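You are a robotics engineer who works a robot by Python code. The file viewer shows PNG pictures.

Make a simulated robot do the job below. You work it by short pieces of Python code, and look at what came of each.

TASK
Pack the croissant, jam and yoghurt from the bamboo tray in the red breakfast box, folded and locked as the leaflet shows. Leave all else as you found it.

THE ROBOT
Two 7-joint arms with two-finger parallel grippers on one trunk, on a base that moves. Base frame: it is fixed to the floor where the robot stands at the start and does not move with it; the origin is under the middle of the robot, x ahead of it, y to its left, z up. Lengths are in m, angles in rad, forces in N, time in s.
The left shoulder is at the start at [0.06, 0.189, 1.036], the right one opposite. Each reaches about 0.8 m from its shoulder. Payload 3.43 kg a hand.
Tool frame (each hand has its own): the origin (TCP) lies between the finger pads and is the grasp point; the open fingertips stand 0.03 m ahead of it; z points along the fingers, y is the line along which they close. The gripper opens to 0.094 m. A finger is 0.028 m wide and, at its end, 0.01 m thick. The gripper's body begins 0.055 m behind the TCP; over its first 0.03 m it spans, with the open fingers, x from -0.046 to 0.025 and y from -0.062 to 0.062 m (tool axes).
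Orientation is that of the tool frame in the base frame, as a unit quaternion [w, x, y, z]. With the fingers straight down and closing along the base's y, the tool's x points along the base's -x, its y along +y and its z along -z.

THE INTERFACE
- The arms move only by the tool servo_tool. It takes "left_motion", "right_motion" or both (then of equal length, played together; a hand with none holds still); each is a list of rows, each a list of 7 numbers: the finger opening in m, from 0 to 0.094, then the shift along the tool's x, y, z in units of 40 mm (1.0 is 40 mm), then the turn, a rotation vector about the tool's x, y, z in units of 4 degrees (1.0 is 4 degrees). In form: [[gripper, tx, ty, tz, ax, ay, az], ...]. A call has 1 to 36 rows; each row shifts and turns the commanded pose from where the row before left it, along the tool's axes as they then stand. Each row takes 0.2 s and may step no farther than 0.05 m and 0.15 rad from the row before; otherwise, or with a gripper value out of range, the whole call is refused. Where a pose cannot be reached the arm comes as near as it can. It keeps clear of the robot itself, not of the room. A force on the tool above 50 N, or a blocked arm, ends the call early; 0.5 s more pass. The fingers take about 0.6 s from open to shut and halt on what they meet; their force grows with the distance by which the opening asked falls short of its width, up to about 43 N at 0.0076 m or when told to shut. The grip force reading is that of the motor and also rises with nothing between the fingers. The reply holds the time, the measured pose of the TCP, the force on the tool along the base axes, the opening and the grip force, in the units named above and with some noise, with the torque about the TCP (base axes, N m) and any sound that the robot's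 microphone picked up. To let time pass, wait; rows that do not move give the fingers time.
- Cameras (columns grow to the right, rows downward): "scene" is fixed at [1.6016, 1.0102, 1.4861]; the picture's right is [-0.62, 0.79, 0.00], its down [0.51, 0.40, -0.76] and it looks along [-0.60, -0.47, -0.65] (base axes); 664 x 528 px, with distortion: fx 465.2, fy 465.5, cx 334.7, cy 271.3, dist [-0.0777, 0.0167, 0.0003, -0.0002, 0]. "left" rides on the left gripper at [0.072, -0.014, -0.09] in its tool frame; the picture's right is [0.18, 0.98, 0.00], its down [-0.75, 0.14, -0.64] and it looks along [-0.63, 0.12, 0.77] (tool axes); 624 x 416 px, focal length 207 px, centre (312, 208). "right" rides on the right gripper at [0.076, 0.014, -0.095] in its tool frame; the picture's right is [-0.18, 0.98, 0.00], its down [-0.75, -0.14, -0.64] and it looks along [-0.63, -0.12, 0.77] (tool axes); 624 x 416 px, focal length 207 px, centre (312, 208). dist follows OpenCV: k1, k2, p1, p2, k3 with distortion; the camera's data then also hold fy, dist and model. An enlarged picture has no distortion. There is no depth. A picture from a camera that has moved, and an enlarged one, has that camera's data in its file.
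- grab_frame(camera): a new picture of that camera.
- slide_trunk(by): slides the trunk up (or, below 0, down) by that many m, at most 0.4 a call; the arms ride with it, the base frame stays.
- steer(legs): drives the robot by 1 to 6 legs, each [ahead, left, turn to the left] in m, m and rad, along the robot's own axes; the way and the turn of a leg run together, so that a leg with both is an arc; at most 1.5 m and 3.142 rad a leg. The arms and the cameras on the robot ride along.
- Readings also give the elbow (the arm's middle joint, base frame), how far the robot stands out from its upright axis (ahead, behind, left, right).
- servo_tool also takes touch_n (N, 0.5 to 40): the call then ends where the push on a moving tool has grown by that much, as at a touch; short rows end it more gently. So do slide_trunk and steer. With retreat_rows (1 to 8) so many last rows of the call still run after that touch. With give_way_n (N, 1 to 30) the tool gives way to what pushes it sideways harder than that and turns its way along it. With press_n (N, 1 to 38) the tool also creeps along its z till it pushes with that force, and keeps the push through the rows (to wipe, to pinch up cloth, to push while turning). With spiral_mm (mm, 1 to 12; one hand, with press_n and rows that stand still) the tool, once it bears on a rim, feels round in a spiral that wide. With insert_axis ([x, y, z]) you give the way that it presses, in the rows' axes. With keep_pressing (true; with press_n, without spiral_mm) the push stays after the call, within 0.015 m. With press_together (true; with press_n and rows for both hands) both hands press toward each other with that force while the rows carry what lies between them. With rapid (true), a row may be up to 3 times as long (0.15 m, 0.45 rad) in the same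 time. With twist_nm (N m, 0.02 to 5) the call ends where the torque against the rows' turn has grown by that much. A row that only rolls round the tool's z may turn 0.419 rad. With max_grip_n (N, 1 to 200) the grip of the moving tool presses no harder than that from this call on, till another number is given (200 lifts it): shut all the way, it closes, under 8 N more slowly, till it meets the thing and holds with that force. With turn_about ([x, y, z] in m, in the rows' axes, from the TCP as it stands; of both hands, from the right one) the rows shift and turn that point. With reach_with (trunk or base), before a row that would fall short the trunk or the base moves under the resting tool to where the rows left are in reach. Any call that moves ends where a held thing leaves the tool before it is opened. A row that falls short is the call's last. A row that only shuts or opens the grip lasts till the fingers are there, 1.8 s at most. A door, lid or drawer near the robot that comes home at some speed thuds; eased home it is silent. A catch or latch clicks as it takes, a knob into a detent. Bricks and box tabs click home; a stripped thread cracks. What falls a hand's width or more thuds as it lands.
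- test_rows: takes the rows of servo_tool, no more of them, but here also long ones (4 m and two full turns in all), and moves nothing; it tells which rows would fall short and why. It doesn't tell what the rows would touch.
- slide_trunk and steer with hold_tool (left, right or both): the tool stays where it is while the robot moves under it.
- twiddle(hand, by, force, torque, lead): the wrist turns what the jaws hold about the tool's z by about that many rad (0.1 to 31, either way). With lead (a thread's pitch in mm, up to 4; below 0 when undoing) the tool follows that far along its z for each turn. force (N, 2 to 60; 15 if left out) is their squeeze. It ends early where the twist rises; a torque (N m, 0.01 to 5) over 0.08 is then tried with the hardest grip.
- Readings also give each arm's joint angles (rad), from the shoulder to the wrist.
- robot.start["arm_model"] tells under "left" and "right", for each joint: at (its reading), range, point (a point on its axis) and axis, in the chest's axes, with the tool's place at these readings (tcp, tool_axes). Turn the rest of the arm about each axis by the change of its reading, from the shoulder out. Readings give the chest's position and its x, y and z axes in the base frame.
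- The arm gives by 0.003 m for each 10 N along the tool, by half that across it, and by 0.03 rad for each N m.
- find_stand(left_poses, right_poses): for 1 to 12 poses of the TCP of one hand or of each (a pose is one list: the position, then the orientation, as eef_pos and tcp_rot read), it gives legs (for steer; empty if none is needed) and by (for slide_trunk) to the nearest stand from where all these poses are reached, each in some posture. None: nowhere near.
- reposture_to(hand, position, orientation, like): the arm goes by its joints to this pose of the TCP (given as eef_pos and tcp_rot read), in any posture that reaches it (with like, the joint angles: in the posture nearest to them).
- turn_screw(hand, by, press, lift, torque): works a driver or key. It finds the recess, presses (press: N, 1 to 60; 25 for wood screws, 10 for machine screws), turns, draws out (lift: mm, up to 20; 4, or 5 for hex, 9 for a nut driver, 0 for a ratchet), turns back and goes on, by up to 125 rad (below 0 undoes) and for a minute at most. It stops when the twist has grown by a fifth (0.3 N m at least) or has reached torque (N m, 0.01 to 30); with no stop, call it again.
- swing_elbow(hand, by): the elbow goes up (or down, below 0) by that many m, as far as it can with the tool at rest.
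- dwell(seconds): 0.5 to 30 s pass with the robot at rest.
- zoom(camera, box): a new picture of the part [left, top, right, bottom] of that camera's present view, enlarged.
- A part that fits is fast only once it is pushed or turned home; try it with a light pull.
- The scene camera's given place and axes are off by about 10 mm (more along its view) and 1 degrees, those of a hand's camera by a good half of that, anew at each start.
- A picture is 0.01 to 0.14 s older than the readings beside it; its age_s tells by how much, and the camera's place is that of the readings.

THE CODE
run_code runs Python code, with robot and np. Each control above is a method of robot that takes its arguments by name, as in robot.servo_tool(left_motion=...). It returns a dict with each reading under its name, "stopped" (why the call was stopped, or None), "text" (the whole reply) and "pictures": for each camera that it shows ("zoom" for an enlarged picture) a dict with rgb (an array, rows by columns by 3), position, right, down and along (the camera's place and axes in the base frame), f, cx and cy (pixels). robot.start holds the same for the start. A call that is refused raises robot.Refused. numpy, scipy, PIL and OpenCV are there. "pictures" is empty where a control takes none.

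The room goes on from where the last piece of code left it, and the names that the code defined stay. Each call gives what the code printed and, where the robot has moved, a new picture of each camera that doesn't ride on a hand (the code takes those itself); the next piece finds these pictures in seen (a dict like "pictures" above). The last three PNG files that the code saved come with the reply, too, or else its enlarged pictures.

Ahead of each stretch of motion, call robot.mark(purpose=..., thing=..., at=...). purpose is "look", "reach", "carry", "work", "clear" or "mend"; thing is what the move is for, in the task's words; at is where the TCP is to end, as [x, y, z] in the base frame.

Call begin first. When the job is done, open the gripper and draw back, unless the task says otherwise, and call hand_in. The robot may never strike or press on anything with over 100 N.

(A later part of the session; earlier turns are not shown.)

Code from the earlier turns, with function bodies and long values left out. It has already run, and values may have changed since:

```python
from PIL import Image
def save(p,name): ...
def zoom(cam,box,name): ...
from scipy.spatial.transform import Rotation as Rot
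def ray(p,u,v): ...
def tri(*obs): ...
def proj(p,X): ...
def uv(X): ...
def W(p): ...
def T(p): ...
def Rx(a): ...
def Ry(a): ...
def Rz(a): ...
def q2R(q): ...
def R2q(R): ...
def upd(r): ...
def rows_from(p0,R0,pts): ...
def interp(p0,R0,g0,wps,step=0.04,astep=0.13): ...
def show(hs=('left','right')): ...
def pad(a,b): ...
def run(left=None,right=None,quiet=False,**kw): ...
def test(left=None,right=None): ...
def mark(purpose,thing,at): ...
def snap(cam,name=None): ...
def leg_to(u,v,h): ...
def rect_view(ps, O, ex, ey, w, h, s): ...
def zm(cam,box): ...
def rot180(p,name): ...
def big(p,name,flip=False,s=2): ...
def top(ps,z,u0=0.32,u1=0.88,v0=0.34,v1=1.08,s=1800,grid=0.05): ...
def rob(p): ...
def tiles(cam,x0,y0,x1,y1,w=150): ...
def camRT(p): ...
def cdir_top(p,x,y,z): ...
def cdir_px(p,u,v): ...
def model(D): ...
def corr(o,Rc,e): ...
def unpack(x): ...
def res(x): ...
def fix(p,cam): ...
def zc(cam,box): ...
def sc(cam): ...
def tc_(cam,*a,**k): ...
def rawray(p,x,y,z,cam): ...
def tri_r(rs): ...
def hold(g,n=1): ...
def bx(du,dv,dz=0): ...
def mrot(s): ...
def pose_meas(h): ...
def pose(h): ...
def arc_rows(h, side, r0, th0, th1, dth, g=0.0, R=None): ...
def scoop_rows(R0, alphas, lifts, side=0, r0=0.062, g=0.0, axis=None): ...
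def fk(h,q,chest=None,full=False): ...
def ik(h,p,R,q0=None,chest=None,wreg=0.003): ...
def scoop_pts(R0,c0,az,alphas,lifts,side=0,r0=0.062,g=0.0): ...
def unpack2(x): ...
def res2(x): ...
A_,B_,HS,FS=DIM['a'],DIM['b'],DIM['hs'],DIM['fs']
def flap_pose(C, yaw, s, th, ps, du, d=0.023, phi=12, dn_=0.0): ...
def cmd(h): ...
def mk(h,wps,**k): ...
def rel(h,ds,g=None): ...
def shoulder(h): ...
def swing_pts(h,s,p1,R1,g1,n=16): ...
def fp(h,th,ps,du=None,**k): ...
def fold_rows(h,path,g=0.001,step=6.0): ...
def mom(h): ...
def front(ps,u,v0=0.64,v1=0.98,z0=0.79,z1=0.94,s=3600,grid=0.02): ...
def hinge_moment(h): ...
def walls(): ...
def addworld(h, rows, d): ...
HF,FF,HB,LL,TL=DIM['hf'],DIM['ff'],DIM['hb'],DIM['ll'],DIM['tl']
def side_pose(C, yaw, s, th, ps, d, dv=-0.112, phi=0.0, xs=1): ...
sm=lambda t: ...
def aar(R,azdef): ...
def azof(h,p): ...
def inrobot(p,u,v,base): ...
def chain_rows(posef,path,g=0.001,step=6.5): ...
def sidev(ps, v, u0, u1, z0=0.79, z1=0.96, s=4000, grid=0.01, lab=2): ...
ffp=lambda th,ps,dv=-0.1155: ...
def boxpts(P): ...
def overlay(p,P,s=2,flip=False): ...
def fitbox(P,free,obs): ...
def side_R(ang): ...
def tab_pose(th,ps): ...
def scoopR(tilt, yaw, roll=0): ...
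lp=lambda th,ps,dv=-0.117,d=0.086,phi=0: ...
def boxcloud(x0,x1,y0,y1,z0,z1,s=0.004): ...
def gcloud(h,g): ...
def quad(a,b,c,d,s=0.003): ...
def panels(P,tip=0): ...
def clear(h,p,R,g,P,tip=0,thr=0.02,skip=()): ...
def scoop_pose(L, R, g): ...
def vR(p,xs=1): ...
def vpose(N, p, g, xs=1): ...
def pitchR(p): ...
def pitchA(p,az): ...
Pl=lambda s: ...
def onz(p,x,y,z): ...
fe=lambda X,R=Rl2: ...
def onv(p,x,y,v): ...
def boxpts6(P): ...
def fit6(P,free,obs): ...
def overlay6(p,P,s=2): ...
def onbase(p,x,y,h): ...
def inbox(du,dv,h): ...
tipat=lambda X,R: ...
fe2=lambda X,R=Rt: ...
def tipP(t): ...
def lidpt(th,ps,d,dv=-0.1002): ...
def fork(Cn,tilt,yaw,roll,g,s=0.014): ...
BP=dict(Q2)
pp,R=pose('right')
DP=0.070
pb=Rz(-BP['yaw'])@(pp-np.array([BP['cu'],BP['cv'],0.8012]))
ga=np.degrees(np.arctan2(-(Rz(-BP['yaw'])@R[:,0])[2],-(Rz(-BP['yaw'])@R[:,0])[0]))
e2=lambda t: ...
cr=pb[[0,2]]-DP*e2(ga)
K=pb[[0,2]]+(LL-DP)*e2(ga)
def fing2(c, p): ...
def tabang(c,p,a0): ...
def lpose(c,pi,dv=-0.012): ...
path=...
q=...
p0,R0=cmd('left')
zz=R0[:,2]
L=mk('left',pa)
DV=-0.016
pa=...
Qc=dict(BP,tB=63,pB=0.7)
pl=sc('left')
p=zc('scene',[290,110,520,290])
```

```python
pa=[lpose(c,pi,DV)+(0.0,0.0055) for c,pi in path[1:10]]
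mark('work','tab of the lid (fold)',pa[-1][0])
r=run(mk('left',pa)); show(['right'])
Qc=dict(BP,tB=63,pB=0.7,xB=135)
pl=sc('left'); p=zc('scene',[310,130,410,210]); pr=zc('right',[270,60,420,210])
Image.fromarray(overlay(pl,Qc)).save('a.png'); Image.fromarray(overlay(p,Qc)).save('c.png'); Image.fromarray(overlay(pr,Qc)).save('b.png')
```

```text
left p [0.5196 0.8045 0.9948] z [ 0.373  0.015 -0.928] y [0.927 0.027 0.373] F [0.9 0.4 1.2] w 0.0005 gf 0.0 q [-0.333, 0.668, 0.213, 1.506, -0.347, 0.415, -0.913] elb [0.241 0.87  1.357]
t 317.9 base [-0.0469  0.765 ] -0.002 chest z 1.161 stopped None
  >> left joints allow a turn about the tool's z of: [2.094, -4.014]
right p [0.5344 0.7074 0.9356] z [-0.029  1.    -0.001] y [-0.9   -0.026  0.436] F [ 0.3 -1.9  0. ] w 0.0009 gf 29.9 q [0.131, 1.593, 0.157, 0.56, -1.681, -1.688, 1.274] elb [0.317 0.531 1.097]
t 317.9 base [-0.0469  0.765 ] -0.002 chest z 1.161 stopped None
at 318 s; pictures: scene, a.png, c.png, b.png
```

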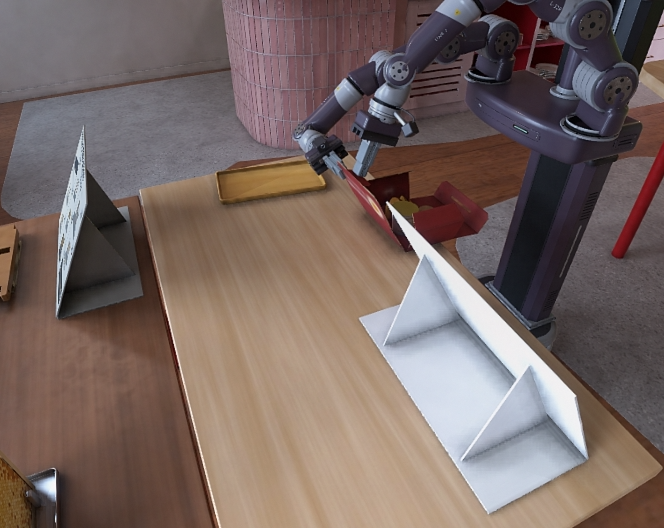

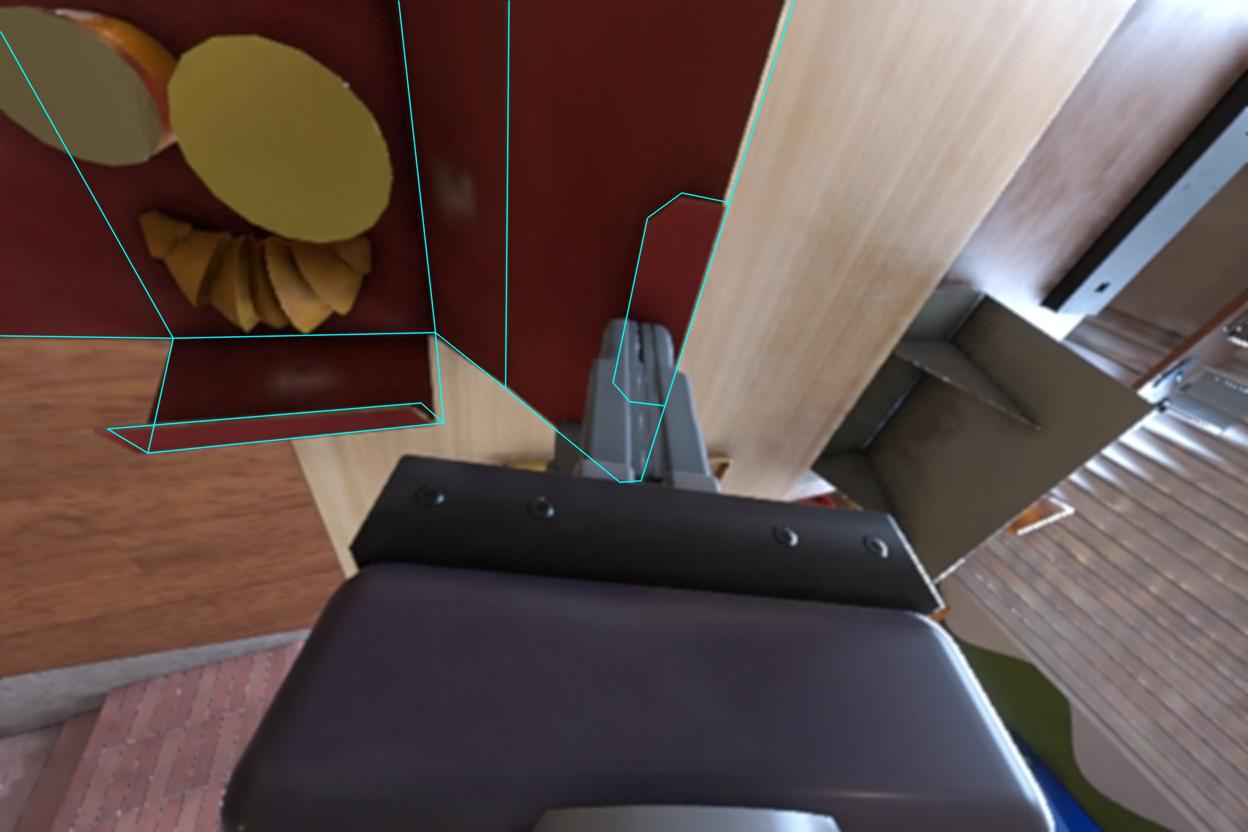

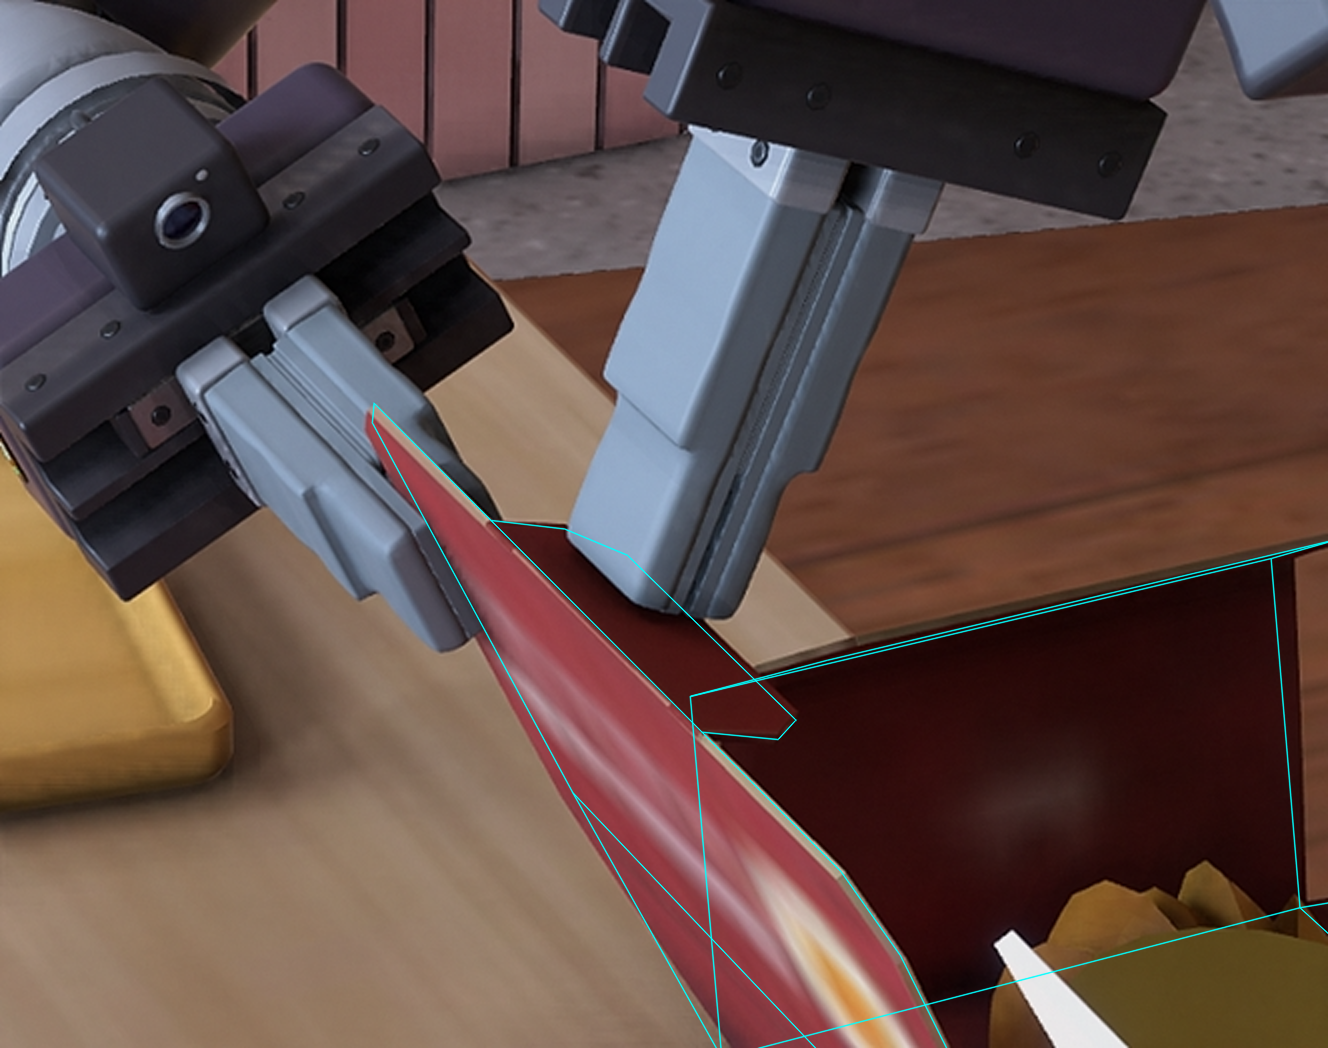

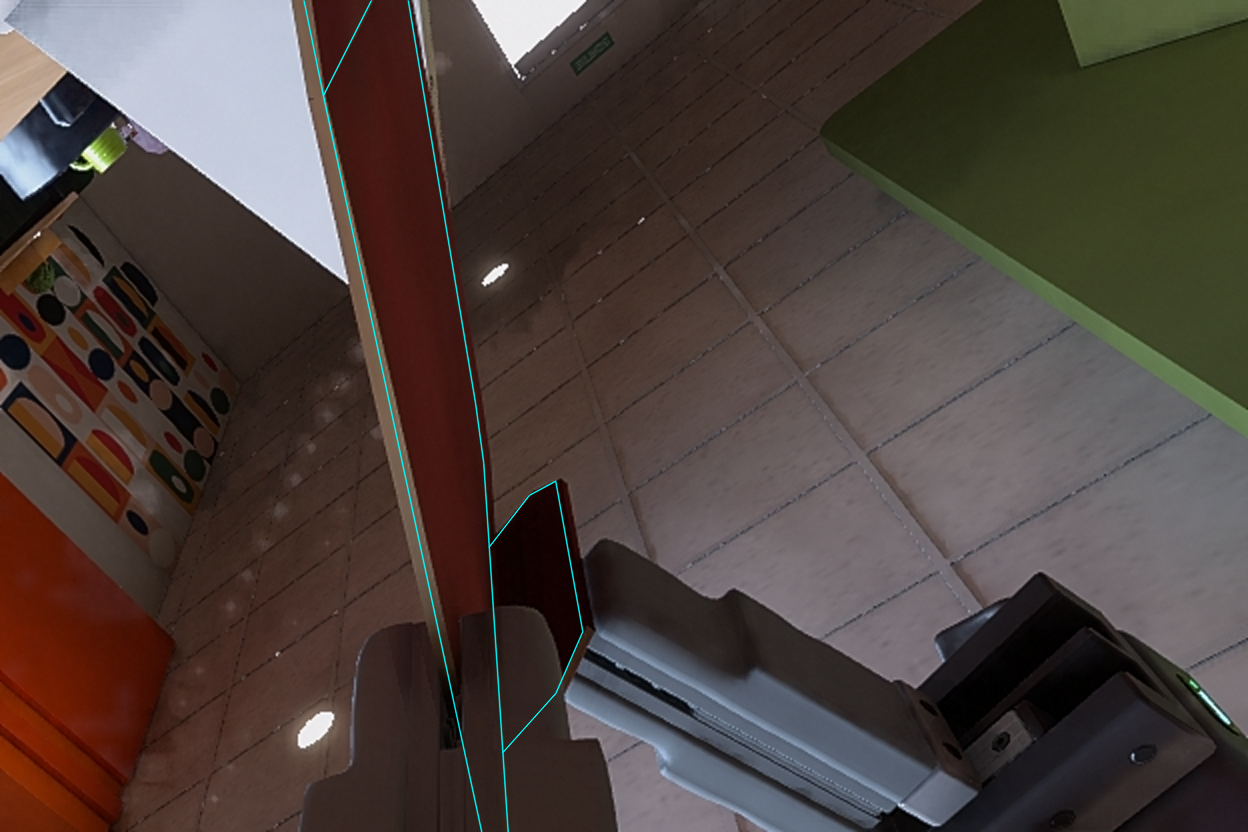

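```python
p0,R0=cmd('left')
d=Rz(BP['yaw'])@np.array([-0.0012,0,-0.0046])
r=run(rel('left',[d*0.5,d]))
r=upd(robot.dwell(seconds=7)); show()
Qc=dict(BP,tB=63,pB=0.7,xB=146)
pl=sc('left'); p=zc('scene',[320,140,500,280]); pr=zc('right',[270,60,420,210])
Image.fromarray(overlay(pl,Qc)).save('a.png'); Image.fromarray(overlay(p,Qc)).save('c.png'); Image.fromarray(overlay(pr,Qc)).save('b.png')
```

```text
left p [0.519  0.8056 0.993 ] z [ 0.373  0.015 -0.928] y [0.927 0.027 0.374] F [ 1.  -0.6  2.3] w 0.0009 gf 0.8 q [-0.333, 0.668, 0.218, 1.51, -0.354, 0.405, -0.904] elb [0.24  0.871 1.36 ]
t 318.6 base [-0.0469  0.765 ] -0.002 chest z 1.161 stopped None
  >> left joints allow a turn about the tool's z of: [2.094, -4.014]
left p [0.5188 0.8057 0.9929] z [ 0.373  0.015 -0.928] y [0.927 0.026 0.373] F [ 0.4 -0.1  3. ] w 0.0009 gf 0.4 q [-0.333, 0.668, 0.218, 1.51, -0.354, 0.405, -0.904] elb [0.24  0.871 1.36 ]
right p [0.5344 0.7077 0.9356] z [-0.029  1.    -0.002] y [-0.899 -0.025  0.437] F [-0.3  0.4 -0.1] w 0.0009 gf 30.4 q [0.131, 1.592, 0.157, 0.562, -1.681, -1.686, 1.274] elb [0.317 0.531 1.097]
t 325.6 base [-0.0469  0.765 ] -0.002 chest z 1.161 stopped None
at 326 s; pictures: scene, a.png, c.png, b.png
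```

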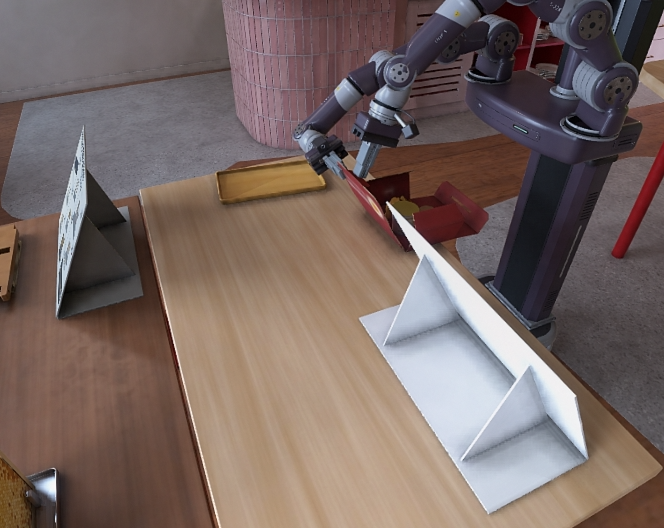

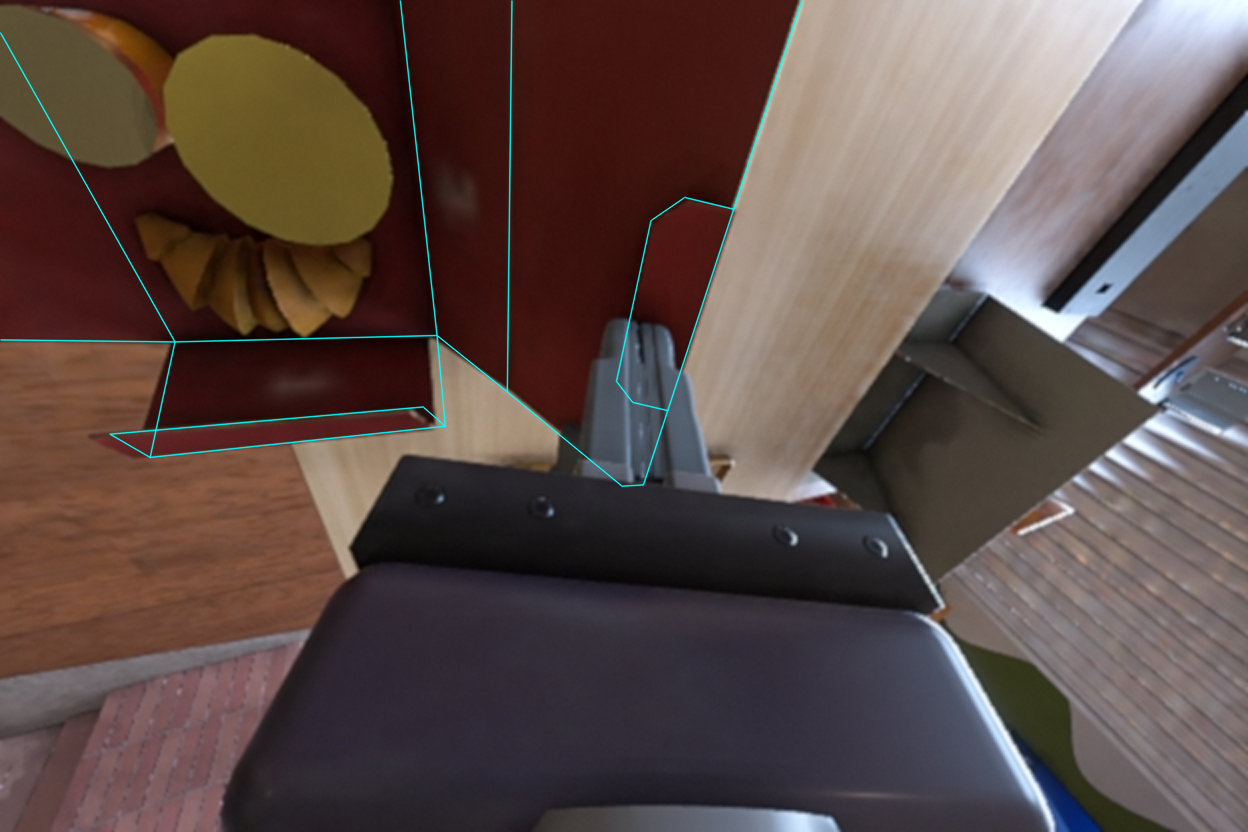

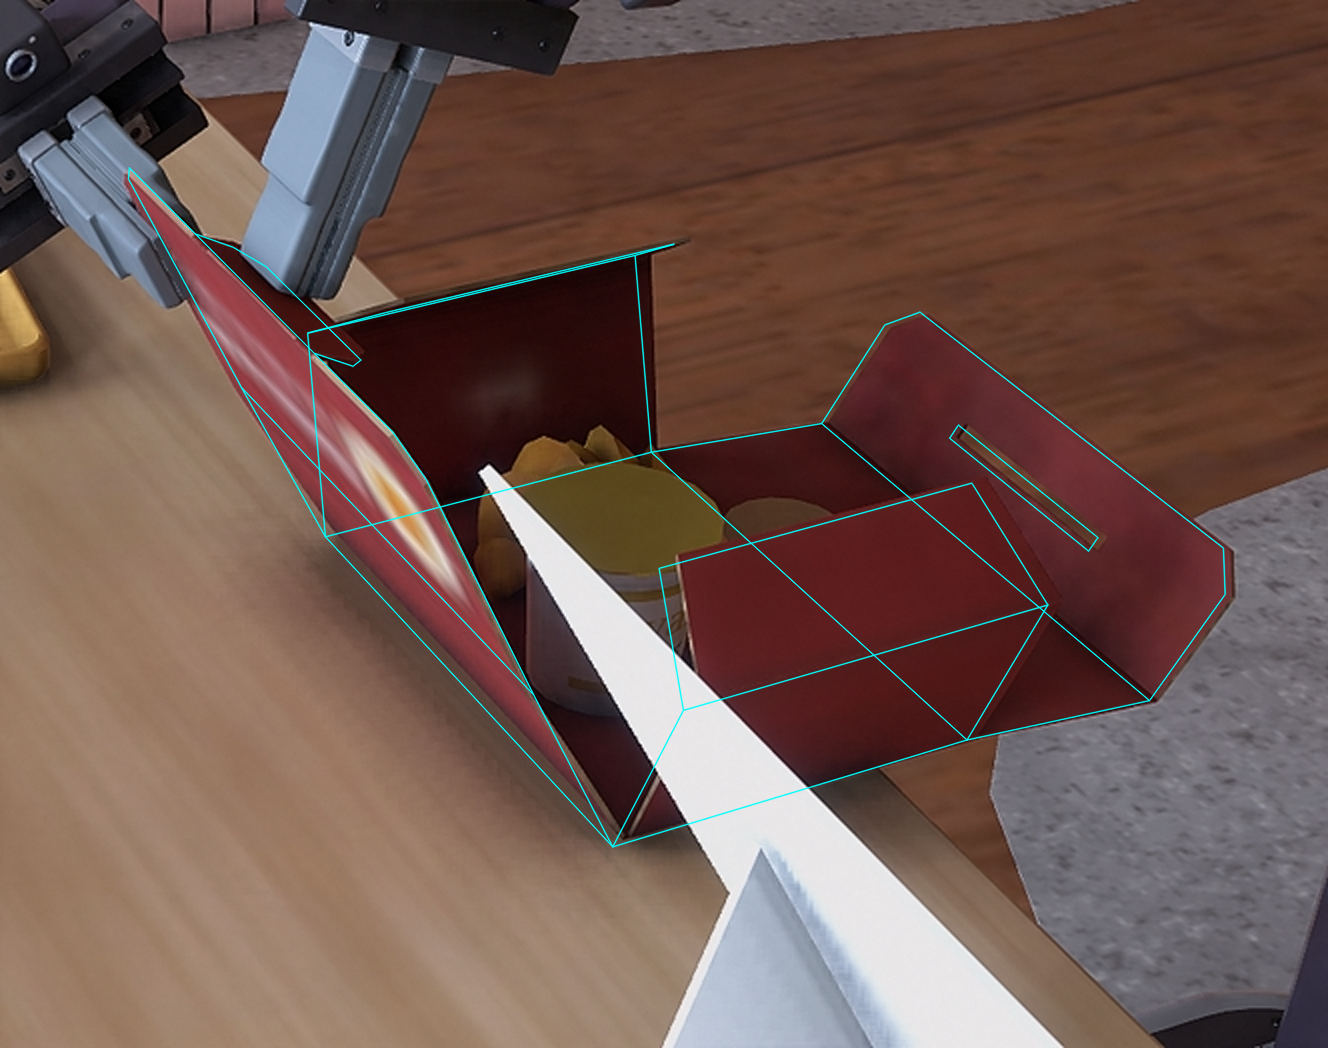

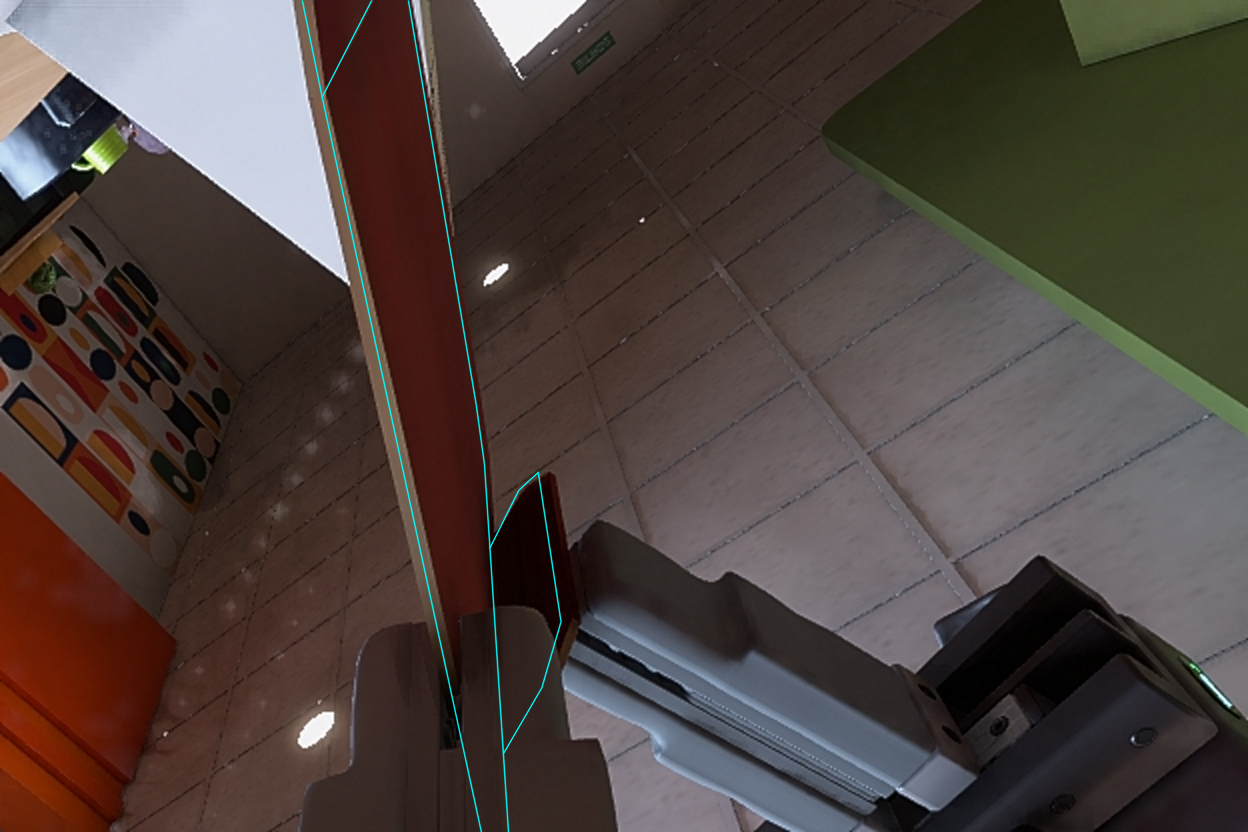

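```python
pa=[lpose(c,pi,DV)+(0.0,st) for c,pi,st in[((-0.017,0.002),22,0.003),((-0.015,0.008),22,0.002),((-0.014,0.015),22,0.002),((-0.016,0.027),22,0.005)]]
mark('clear','tab of the lid',pa[-1][0])
r=run(mk('left',pa))
Qc=dict(BP,tB=63,pB=0.7,xB=90)
pl=zc('left',[250,60,430,240]); p=zc('scene',[320,140,500,280]); pr=zc('right',[270,90,420,240])
Image.fromarray(overlay(pl,Qc)).save('a.png'); Image.fromarray(overlay(p,Qc)).save('c.png'); Image.fromarray(overlay(pr,Qc)).save('b.png')
```

```text
left p [0.5213 0.8043 1.0273] z [ 0.381  0.007 -0.924] y [0.924 0.02  0.381] F [ 0.4  0.1 -0.5] w 0.0003 gf 0.0 q [-0.328, 0.623, 0.18, 1.51, -0.291, 0.475, -0.983] elb [0.23  0.876 1.377]
t 329.0 base [-0.0469  0.765 ] -0.002 chest z 1.161 stopped None
  >> left joints allow a turn about the tool's z of: [1.92, -4.014]
at 329 s; pictures: scene, a.png, c.png, b.png
```

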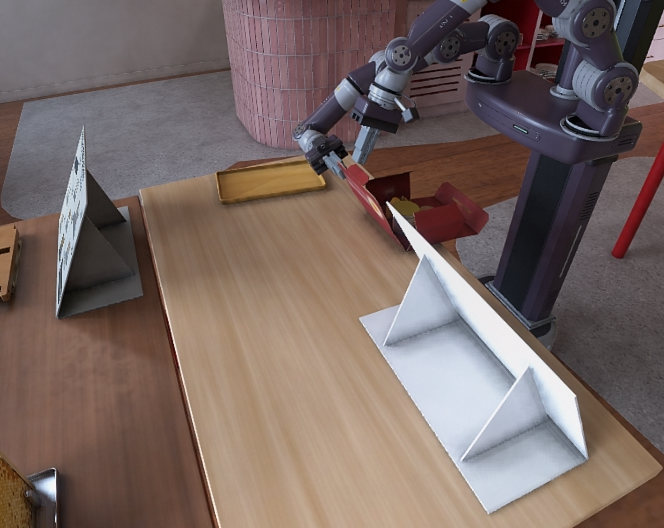

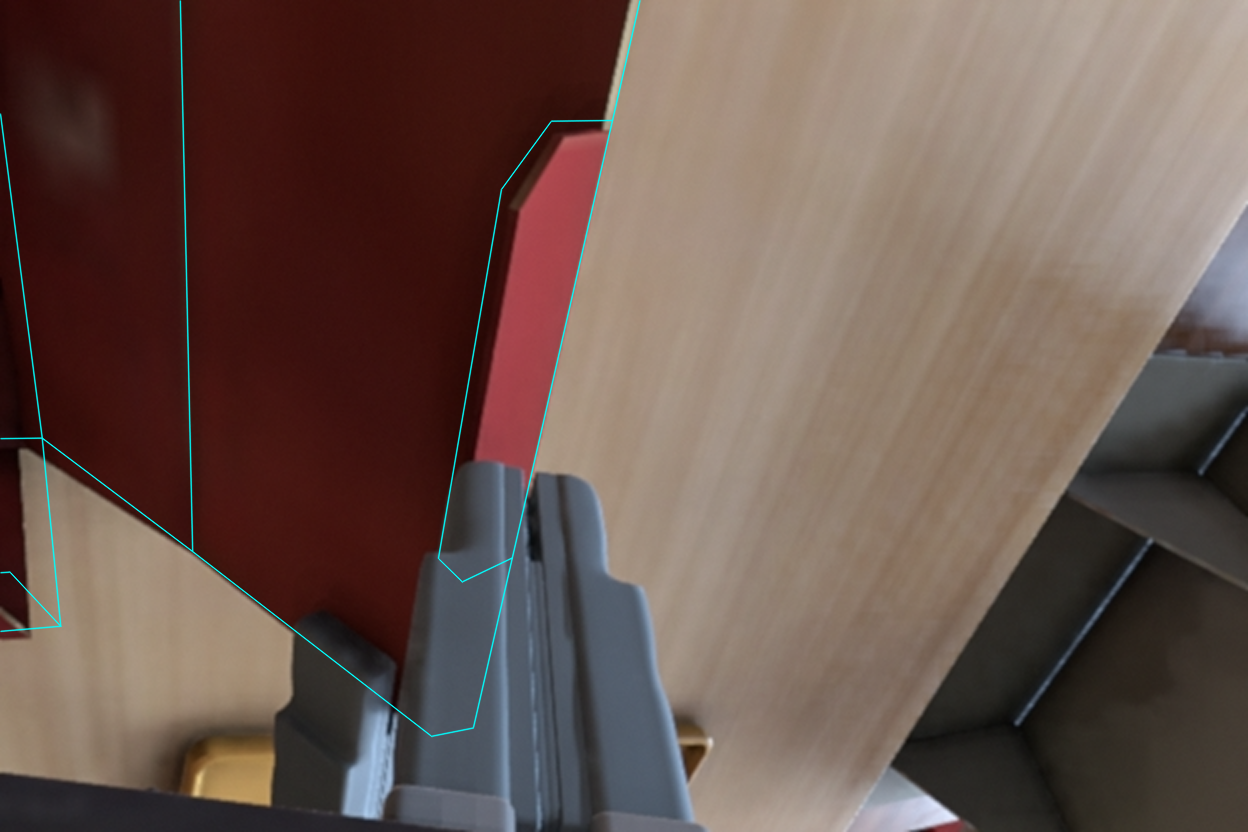

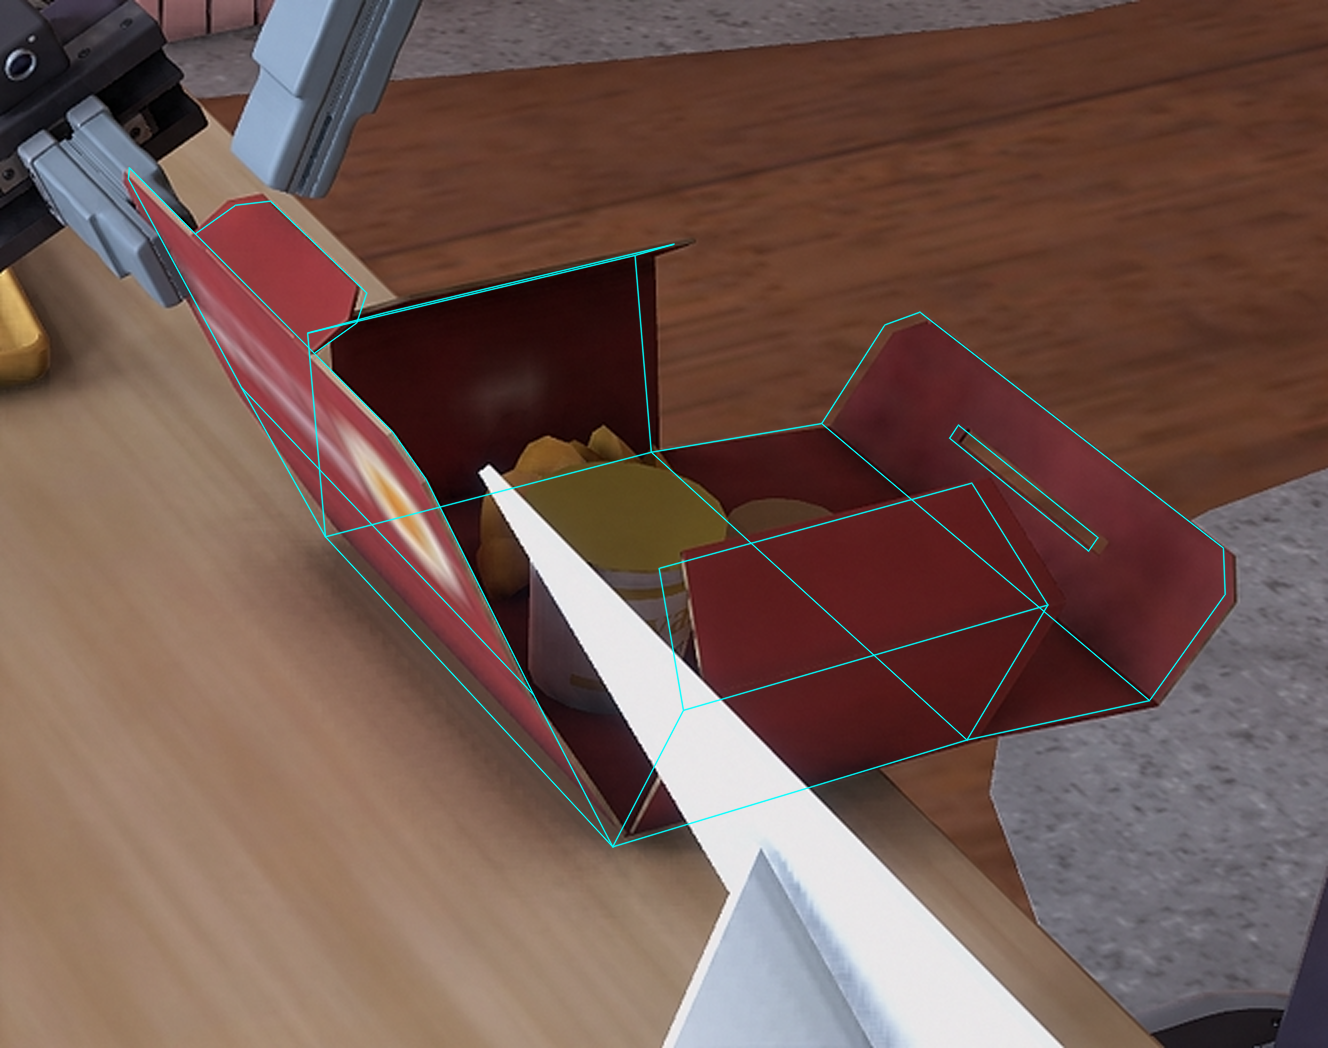

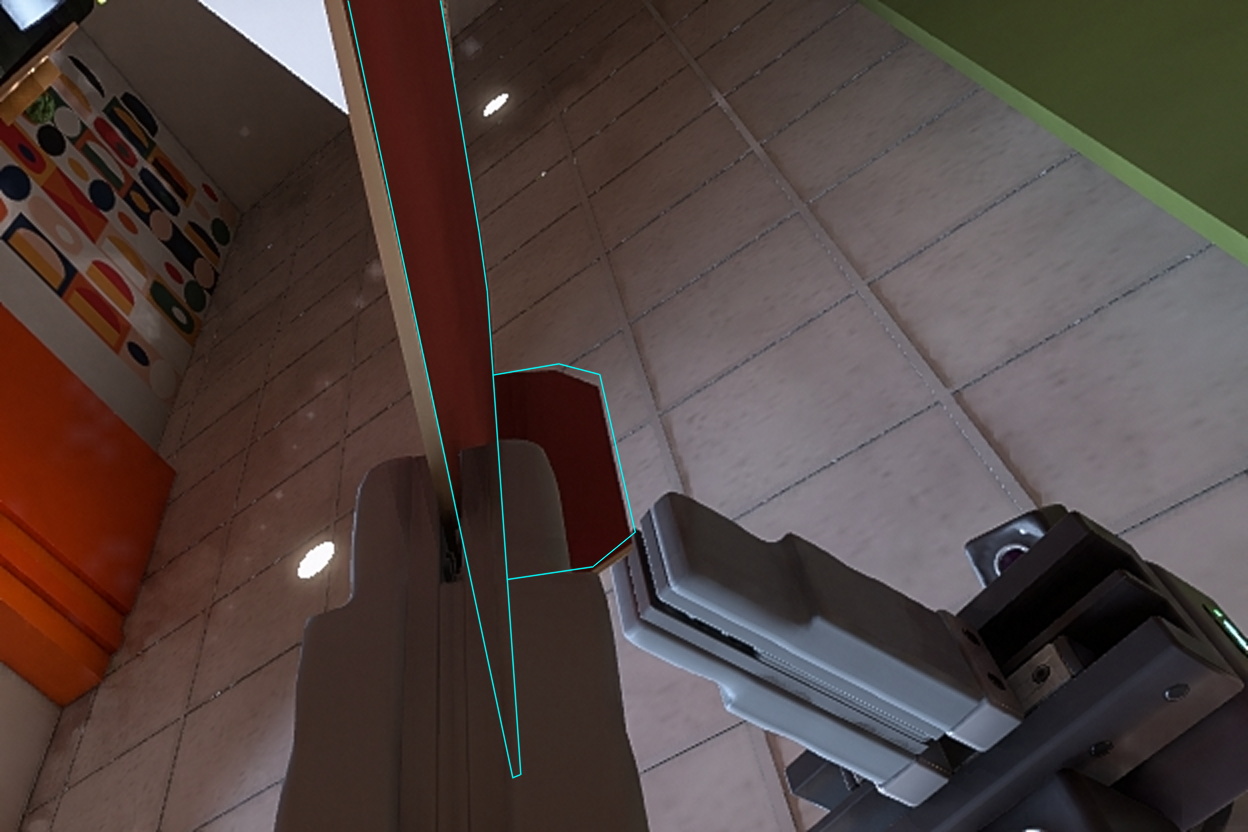

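```python
plf=sc('left')
obs=[(p,2,{'BL':(629,836),'ffcL':(1158,706),'ff1L':(1236,601),'ff2L':(1235,555),'ff1R':(892,334),'ff2R':(926,320),'ffcR':(828,426),'FR':(659,451),'crFR':(655,254),'tipFR':(695,240),'tipBL':(682,554),'tipFL':(992,477),'crFL':(1064,601),'lid2R':(128,171),'tabtR':(263,195),'tabsR':(233,199),'tabtL':(359,287)}),
     (pl,2,{'tabrL':(606,130),'tabsL':(560,135),'tabtL':(513,209),'BR':(20,449),'crBR':(30,636)}),
     (pr,2,{'tabsL':(556,370),'tabtL':(597,385),'tabtR':(634,536),'tabsR':(593,569)})]
P6=fit6(dict(BP,cz=0.802,tip=2,tB=58,pB=4,xB=83),['cu','cv','cz','yaw','tip','tB','pB','xB','tF','pF','tL','pL','tR','pR'],obs)
Image.fromarray(overlay6(p,P6)).save('c.png'); Image.fromarray(overlay6(plf,P6)).save('a.png')
M=boxpts6(P6); pp,R=pose('right')
for k in('lidcR','lid1R','lid2R','tabrR','tabtR','BR'): print(k,M[k],'in tool',R.T@(M[k]-pp))
```

```text
{'cu': 0.3883, 'cv': 0.8159, 'yaw': 1.6874, 'tL': 70.3528, 'pL': 71.5336, 'tR': 73.4512, 'pR': 71.8475, 'tF': -5.8102, 'pF': 65.2265, 'tB': 57.2053, 'pB': 3.863, 'xB': 83.5114, 'cz': 0.801, 'tip': 1.8253} rms mm 0.48
lidcR [0.5017 0.719  0.8719] in tool [0.0721 0.002  0.0132]
lid1R [0.5468 0.7203 0.9599] in tool [-0.0268 -0.      0.0133]
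lid2R [0.5518 0.7322 0.9704] in tool [-0.0385 -0.0003  0.025 ]
tabrR [0.5503 0.7805 0.9704] in tool [-0.0385 -0.0001  0.0733]
tabtR [0.5301 0.7885 0.9836] in tool [-0.0417  0.0236  0.0819]
BR [0.4605 0.7178 0.8032] in tool [0.1519 0.0091 0.0132]
at 329 s; pictures: c.png, a.png
```

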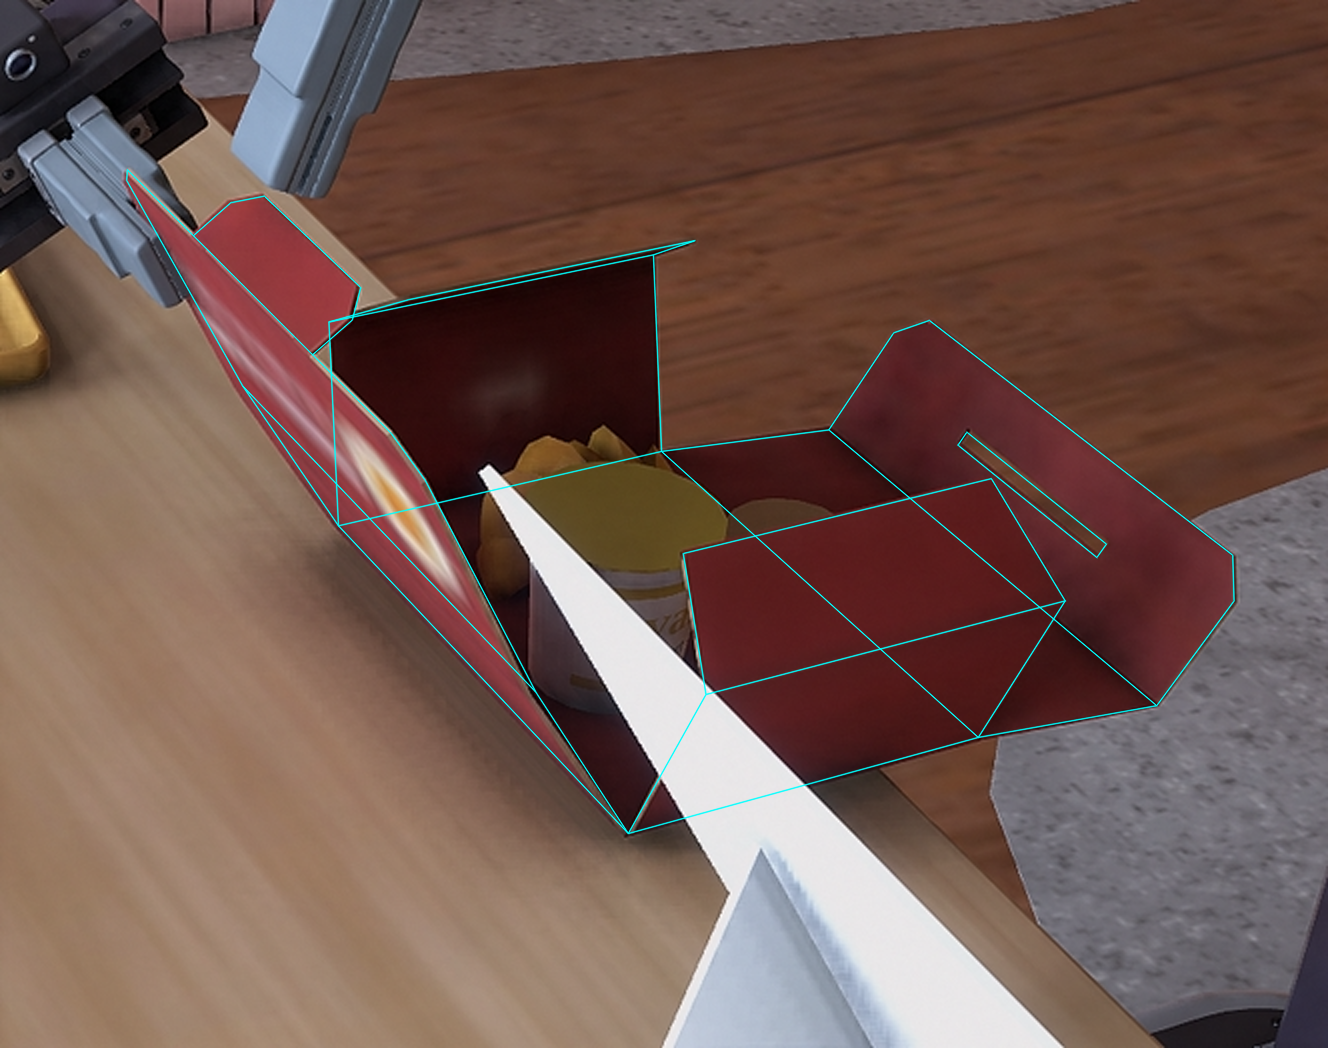

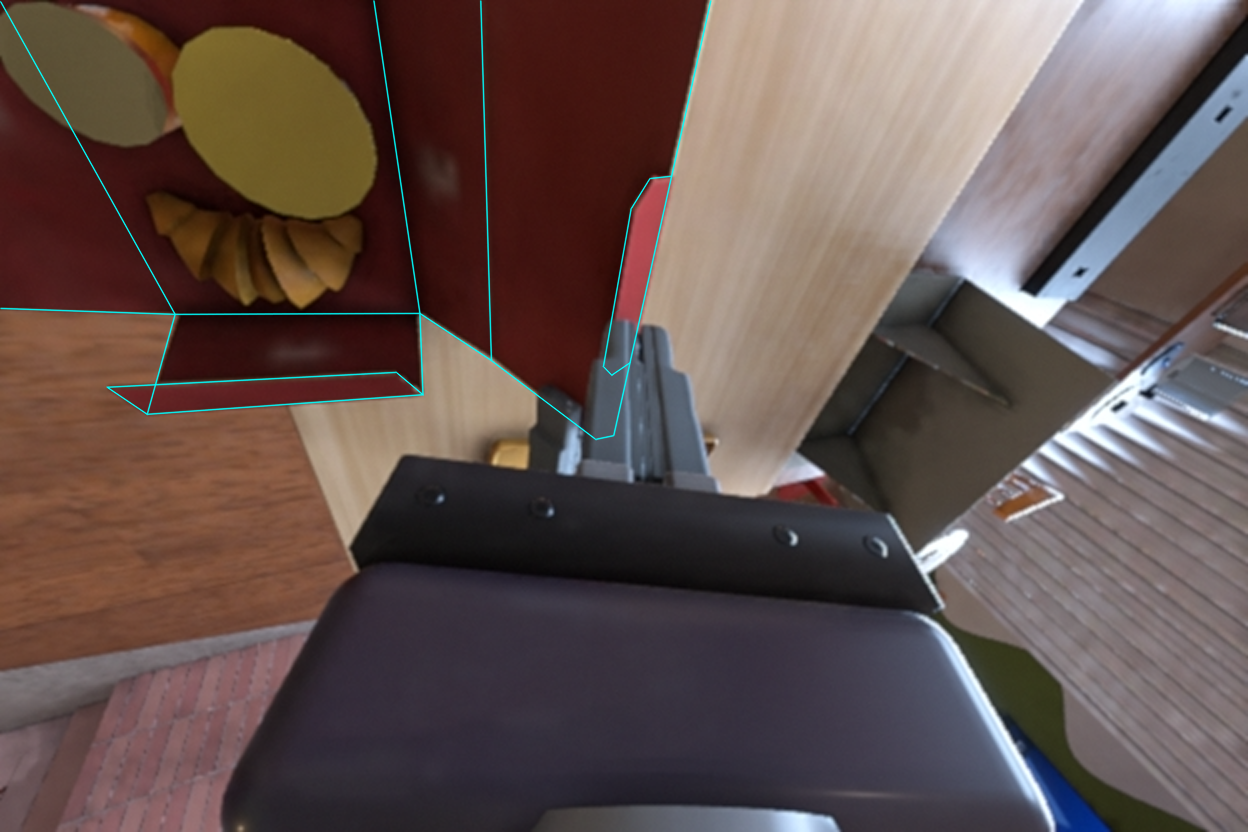

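```python
BP=dict(P6); BP.pop('cz'); BP.pop('tip'); BP['cu']=0.3883
def bw(du,dv,h): return np.array([BP['cu'],BP['cv'],0.8012])+Rz(BP['yaw'])@np.array([du,dv,h])
def vp(N2,p,g,dv=-0.005):
    R=Rz(BP['yaw'])@vR(p,1); return bw(N2[0],dv,N2[1])+g/2*R[:,1]-0.03*R[:,2],R,g
crF=lambda th:np.array([-A_-HF*np.cos(np.radians(th)),HF*np.sin(np.radians(th))])
p0,R0=cmd('left')
for sh in(0,0.06):
  for p_s,p_e in[(15,33),(25,38)]:
    N0=crF(-6)+0.015*e2(p_s-90)-0.004*e2(p_s)
    w=[(np.array([0.42,0.81,1.02]),Rz(1.6)@vR(15,1),0.03),vp(N0+0.085*e2(p_s+90),p_s,0.06),vp(N0,p_s,0.06),vp(crF(45)+0.012*e2(25-90),(p_s+p_e)/2,0.065),vp([-A_-0.001,HF-0.012],p_e,0.022)]
    w=[(a+[sh,0,0],b,c) for a,b,c in w]
    L=mk('left',w); print(sh,p_s,p_e,len(L),[x[0].round(3).tolist() for x in w[1:]]); test(L)
```

```text
0 15 33 16 [[0.241, 0.807, 0.896], [0.263, 0.807, 0.814], [0.286, 0.808, 0.886], [0.311, 0.809, 0.898]]
every row is in reach
0 25 38 15 [[0.223, 0.806, 0.895], [0.259, 0.807, 0.818], [0.281, 0.808, 0.888], [0.308, 0.809, 0.898]]
left hand would fall short: row 9 (row 9: the arm would meet the robot's body; short by 0.005 m and 0.0 rad; another posture of the arm reaches the last pose; with reach_with the robot looks for a place from which the rows are in reach)
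0.06 15 33 15 [[0.301, 0.807, 0.896], [0.323, 0.807, 0.814], [0.346, 0.808, 0.886], [0.371, 0.809, 0.898]]
every row is in reach
0.06 25 38 14 [[0.283, 0.806, 0.895], [0.319, 0.807, 0.818], [0.341, 0.808, 0.888], [0.368, 0.809, 0.898]]
every row is in reach
at 329 s; pictures: scene
```

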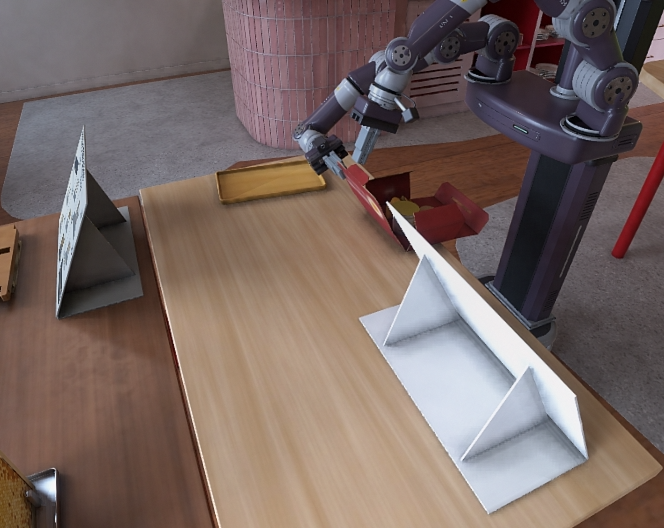

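```python
pp,R=pose('right')
Rb=Rz(BP['yaw']); Cb=np.array([BP['cu'],BP['cv'],0.0])
DP=0.072; DVP=(Rb.T@(pp-Cb))[1]; ZH=0.8005; print('dv of TCP',DVP)
def rp(th,ps,dz=0.0):
    g=np.radians(th+ps); ef=np.array([np.cos(g),0,np.sin(g)]); x=-ef; z=np.array([0,1.,0]); y=np.cross(z,x)
    c=np.array([A_+HB*np.cos(np.radians(th)),DVP,ZH+dz+HB*np.sin(np.radians(th))])
    return np.array([BP['cu'],BP['cv'],0.0])+Rz(BP['yaw'])@(c-DP*x-0.001*y),Rz(BP['yaw'])@np.stack([x,y,z],1)
a,b=rp(59,5,0.003); print(a,pp,np.degrees(Rot.from_matrix(R.T@b).as_rotvec()))
pts=[rp(59.5,6.5,0.0012)+(0.0,)]+[rp(60+25*s,9+21*s,-0.0005*s*s)+(0.0,) for s in np.linspace(0.08,1,11)]
Rr=rows_from(pp,R,pts)
N0=crF(-6)+0.015*e2(28-90)-0.004*e2(28)
hov=vp(N0+0.10*e2(28+90),28,0.06); print(hov[0])
L=mk('left',[(np.array([0.46,0.808,1.025]),Rz(1.6)@vR(20,1),0.02,0.031),(np.array([0.35,0.807,0.99]),Rz(1.6)@vR(24,1),0.05,0.03),(hov[0]+[0.07,0,0.035],hov[1],0.06,0.02)])
print(len(L),len(Rr)); test(L,Rr)
Qc=dict(BP,tB=85,pB=30)
print(clear('right',*rp(85,30),0.001,Qc,0,0.025,skip=('lid',)), clear('left',hov[0]+[0.07,0,0.035],hov[1],0.06,Qc,0,0.03))
print(ik('right',*rp(85,30),chest=[-0.117,0.765,1.16]),ik('right',*rp(90,83),chest=[-0.117,0.765,1.16]))
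```

```text
dv of TCP -0.11342273949131952
[0.5347 0.7067 0.9365] [0.5354 0.7067 0.9359] [-0.121   0.0131  0.0847]
[0.2105 0.8056 0.9068]
11 12
every row is in reach
[] []
(array([ 0.1512,  1.3518,  0.4738,  0.5734, -1.7054, -1.6923,  0.2995]), np.float64(0.00010958163708458118)) (array([ 0.1703,  1.3589,  0.9668,  0.0449, -1.716 , -1.7095, -0.6861]), np.float64(0.00019130201866494797))
at 329 s; pictures: scene
```

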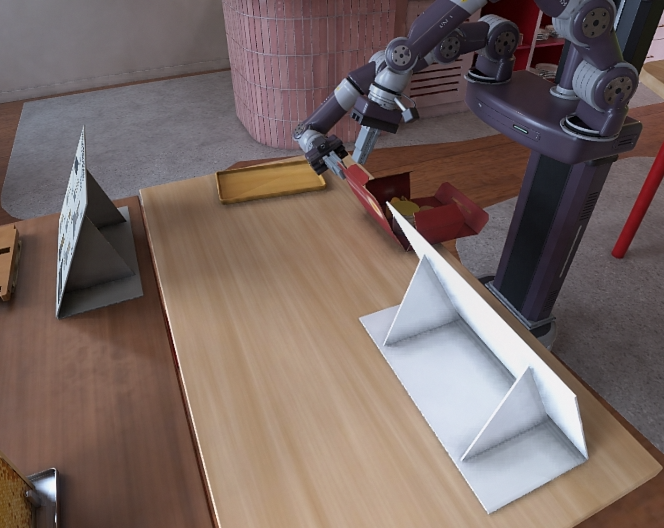

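```python
mark('work','back wall and lid of the red breakfast box (fold up)',pts[-1][0])
r=run(L,hold(0.0,1)+Rr); print(mom('right'))
Qc=dict(BP,tB=85,pB=30)
pl=sc('left'); p=zc('scene',[330,130,510,275]); pr=sc('right')
Image.fromarray(overlay(pl,Qc)).save('a.png'); Image.fromarray(overlay(p,Qc)).save('c.png'); Image.fromarray(overlay(pr,Qc)).save('b.png')
```

```text
left p [0.2806 0.8078 0.9438] z [ 0.466  0.011 -0.885] y [0.884 0.029 0.466] F [ 0.3  0.1 -0.5] w 0.0597 gf 0.1 q [-0.703, -0.328, 1.323, 1.796, -1.649, 0.316, 0.757] elb [0.089 0.883 1.368]
right p [0.4374 0.705  0.9458] z [-0.028  1.     0.001] y [-0.908 -0.025 -0.417] F [-0.2 -0.8  0.2] w 0.0009 gf 30.7 q [0.166, 1.056, 0.693, 0.942, -1.747, -1.656, 0.009] elb [0.296 0.527 1.175]
t 332.1 base [-0.0469  0.765 ] -0.001 chest z 1.1596 stopped None
  >> left joints allow a turn about the tool's z of: [4.538, -2.269]
  >> right joints allow a turn about the tool's z of: [2.967, -3.316]
[0.035 0.189 0.06 ]
at 332 s; pictures: scene, a.png, c.png, b.png
```

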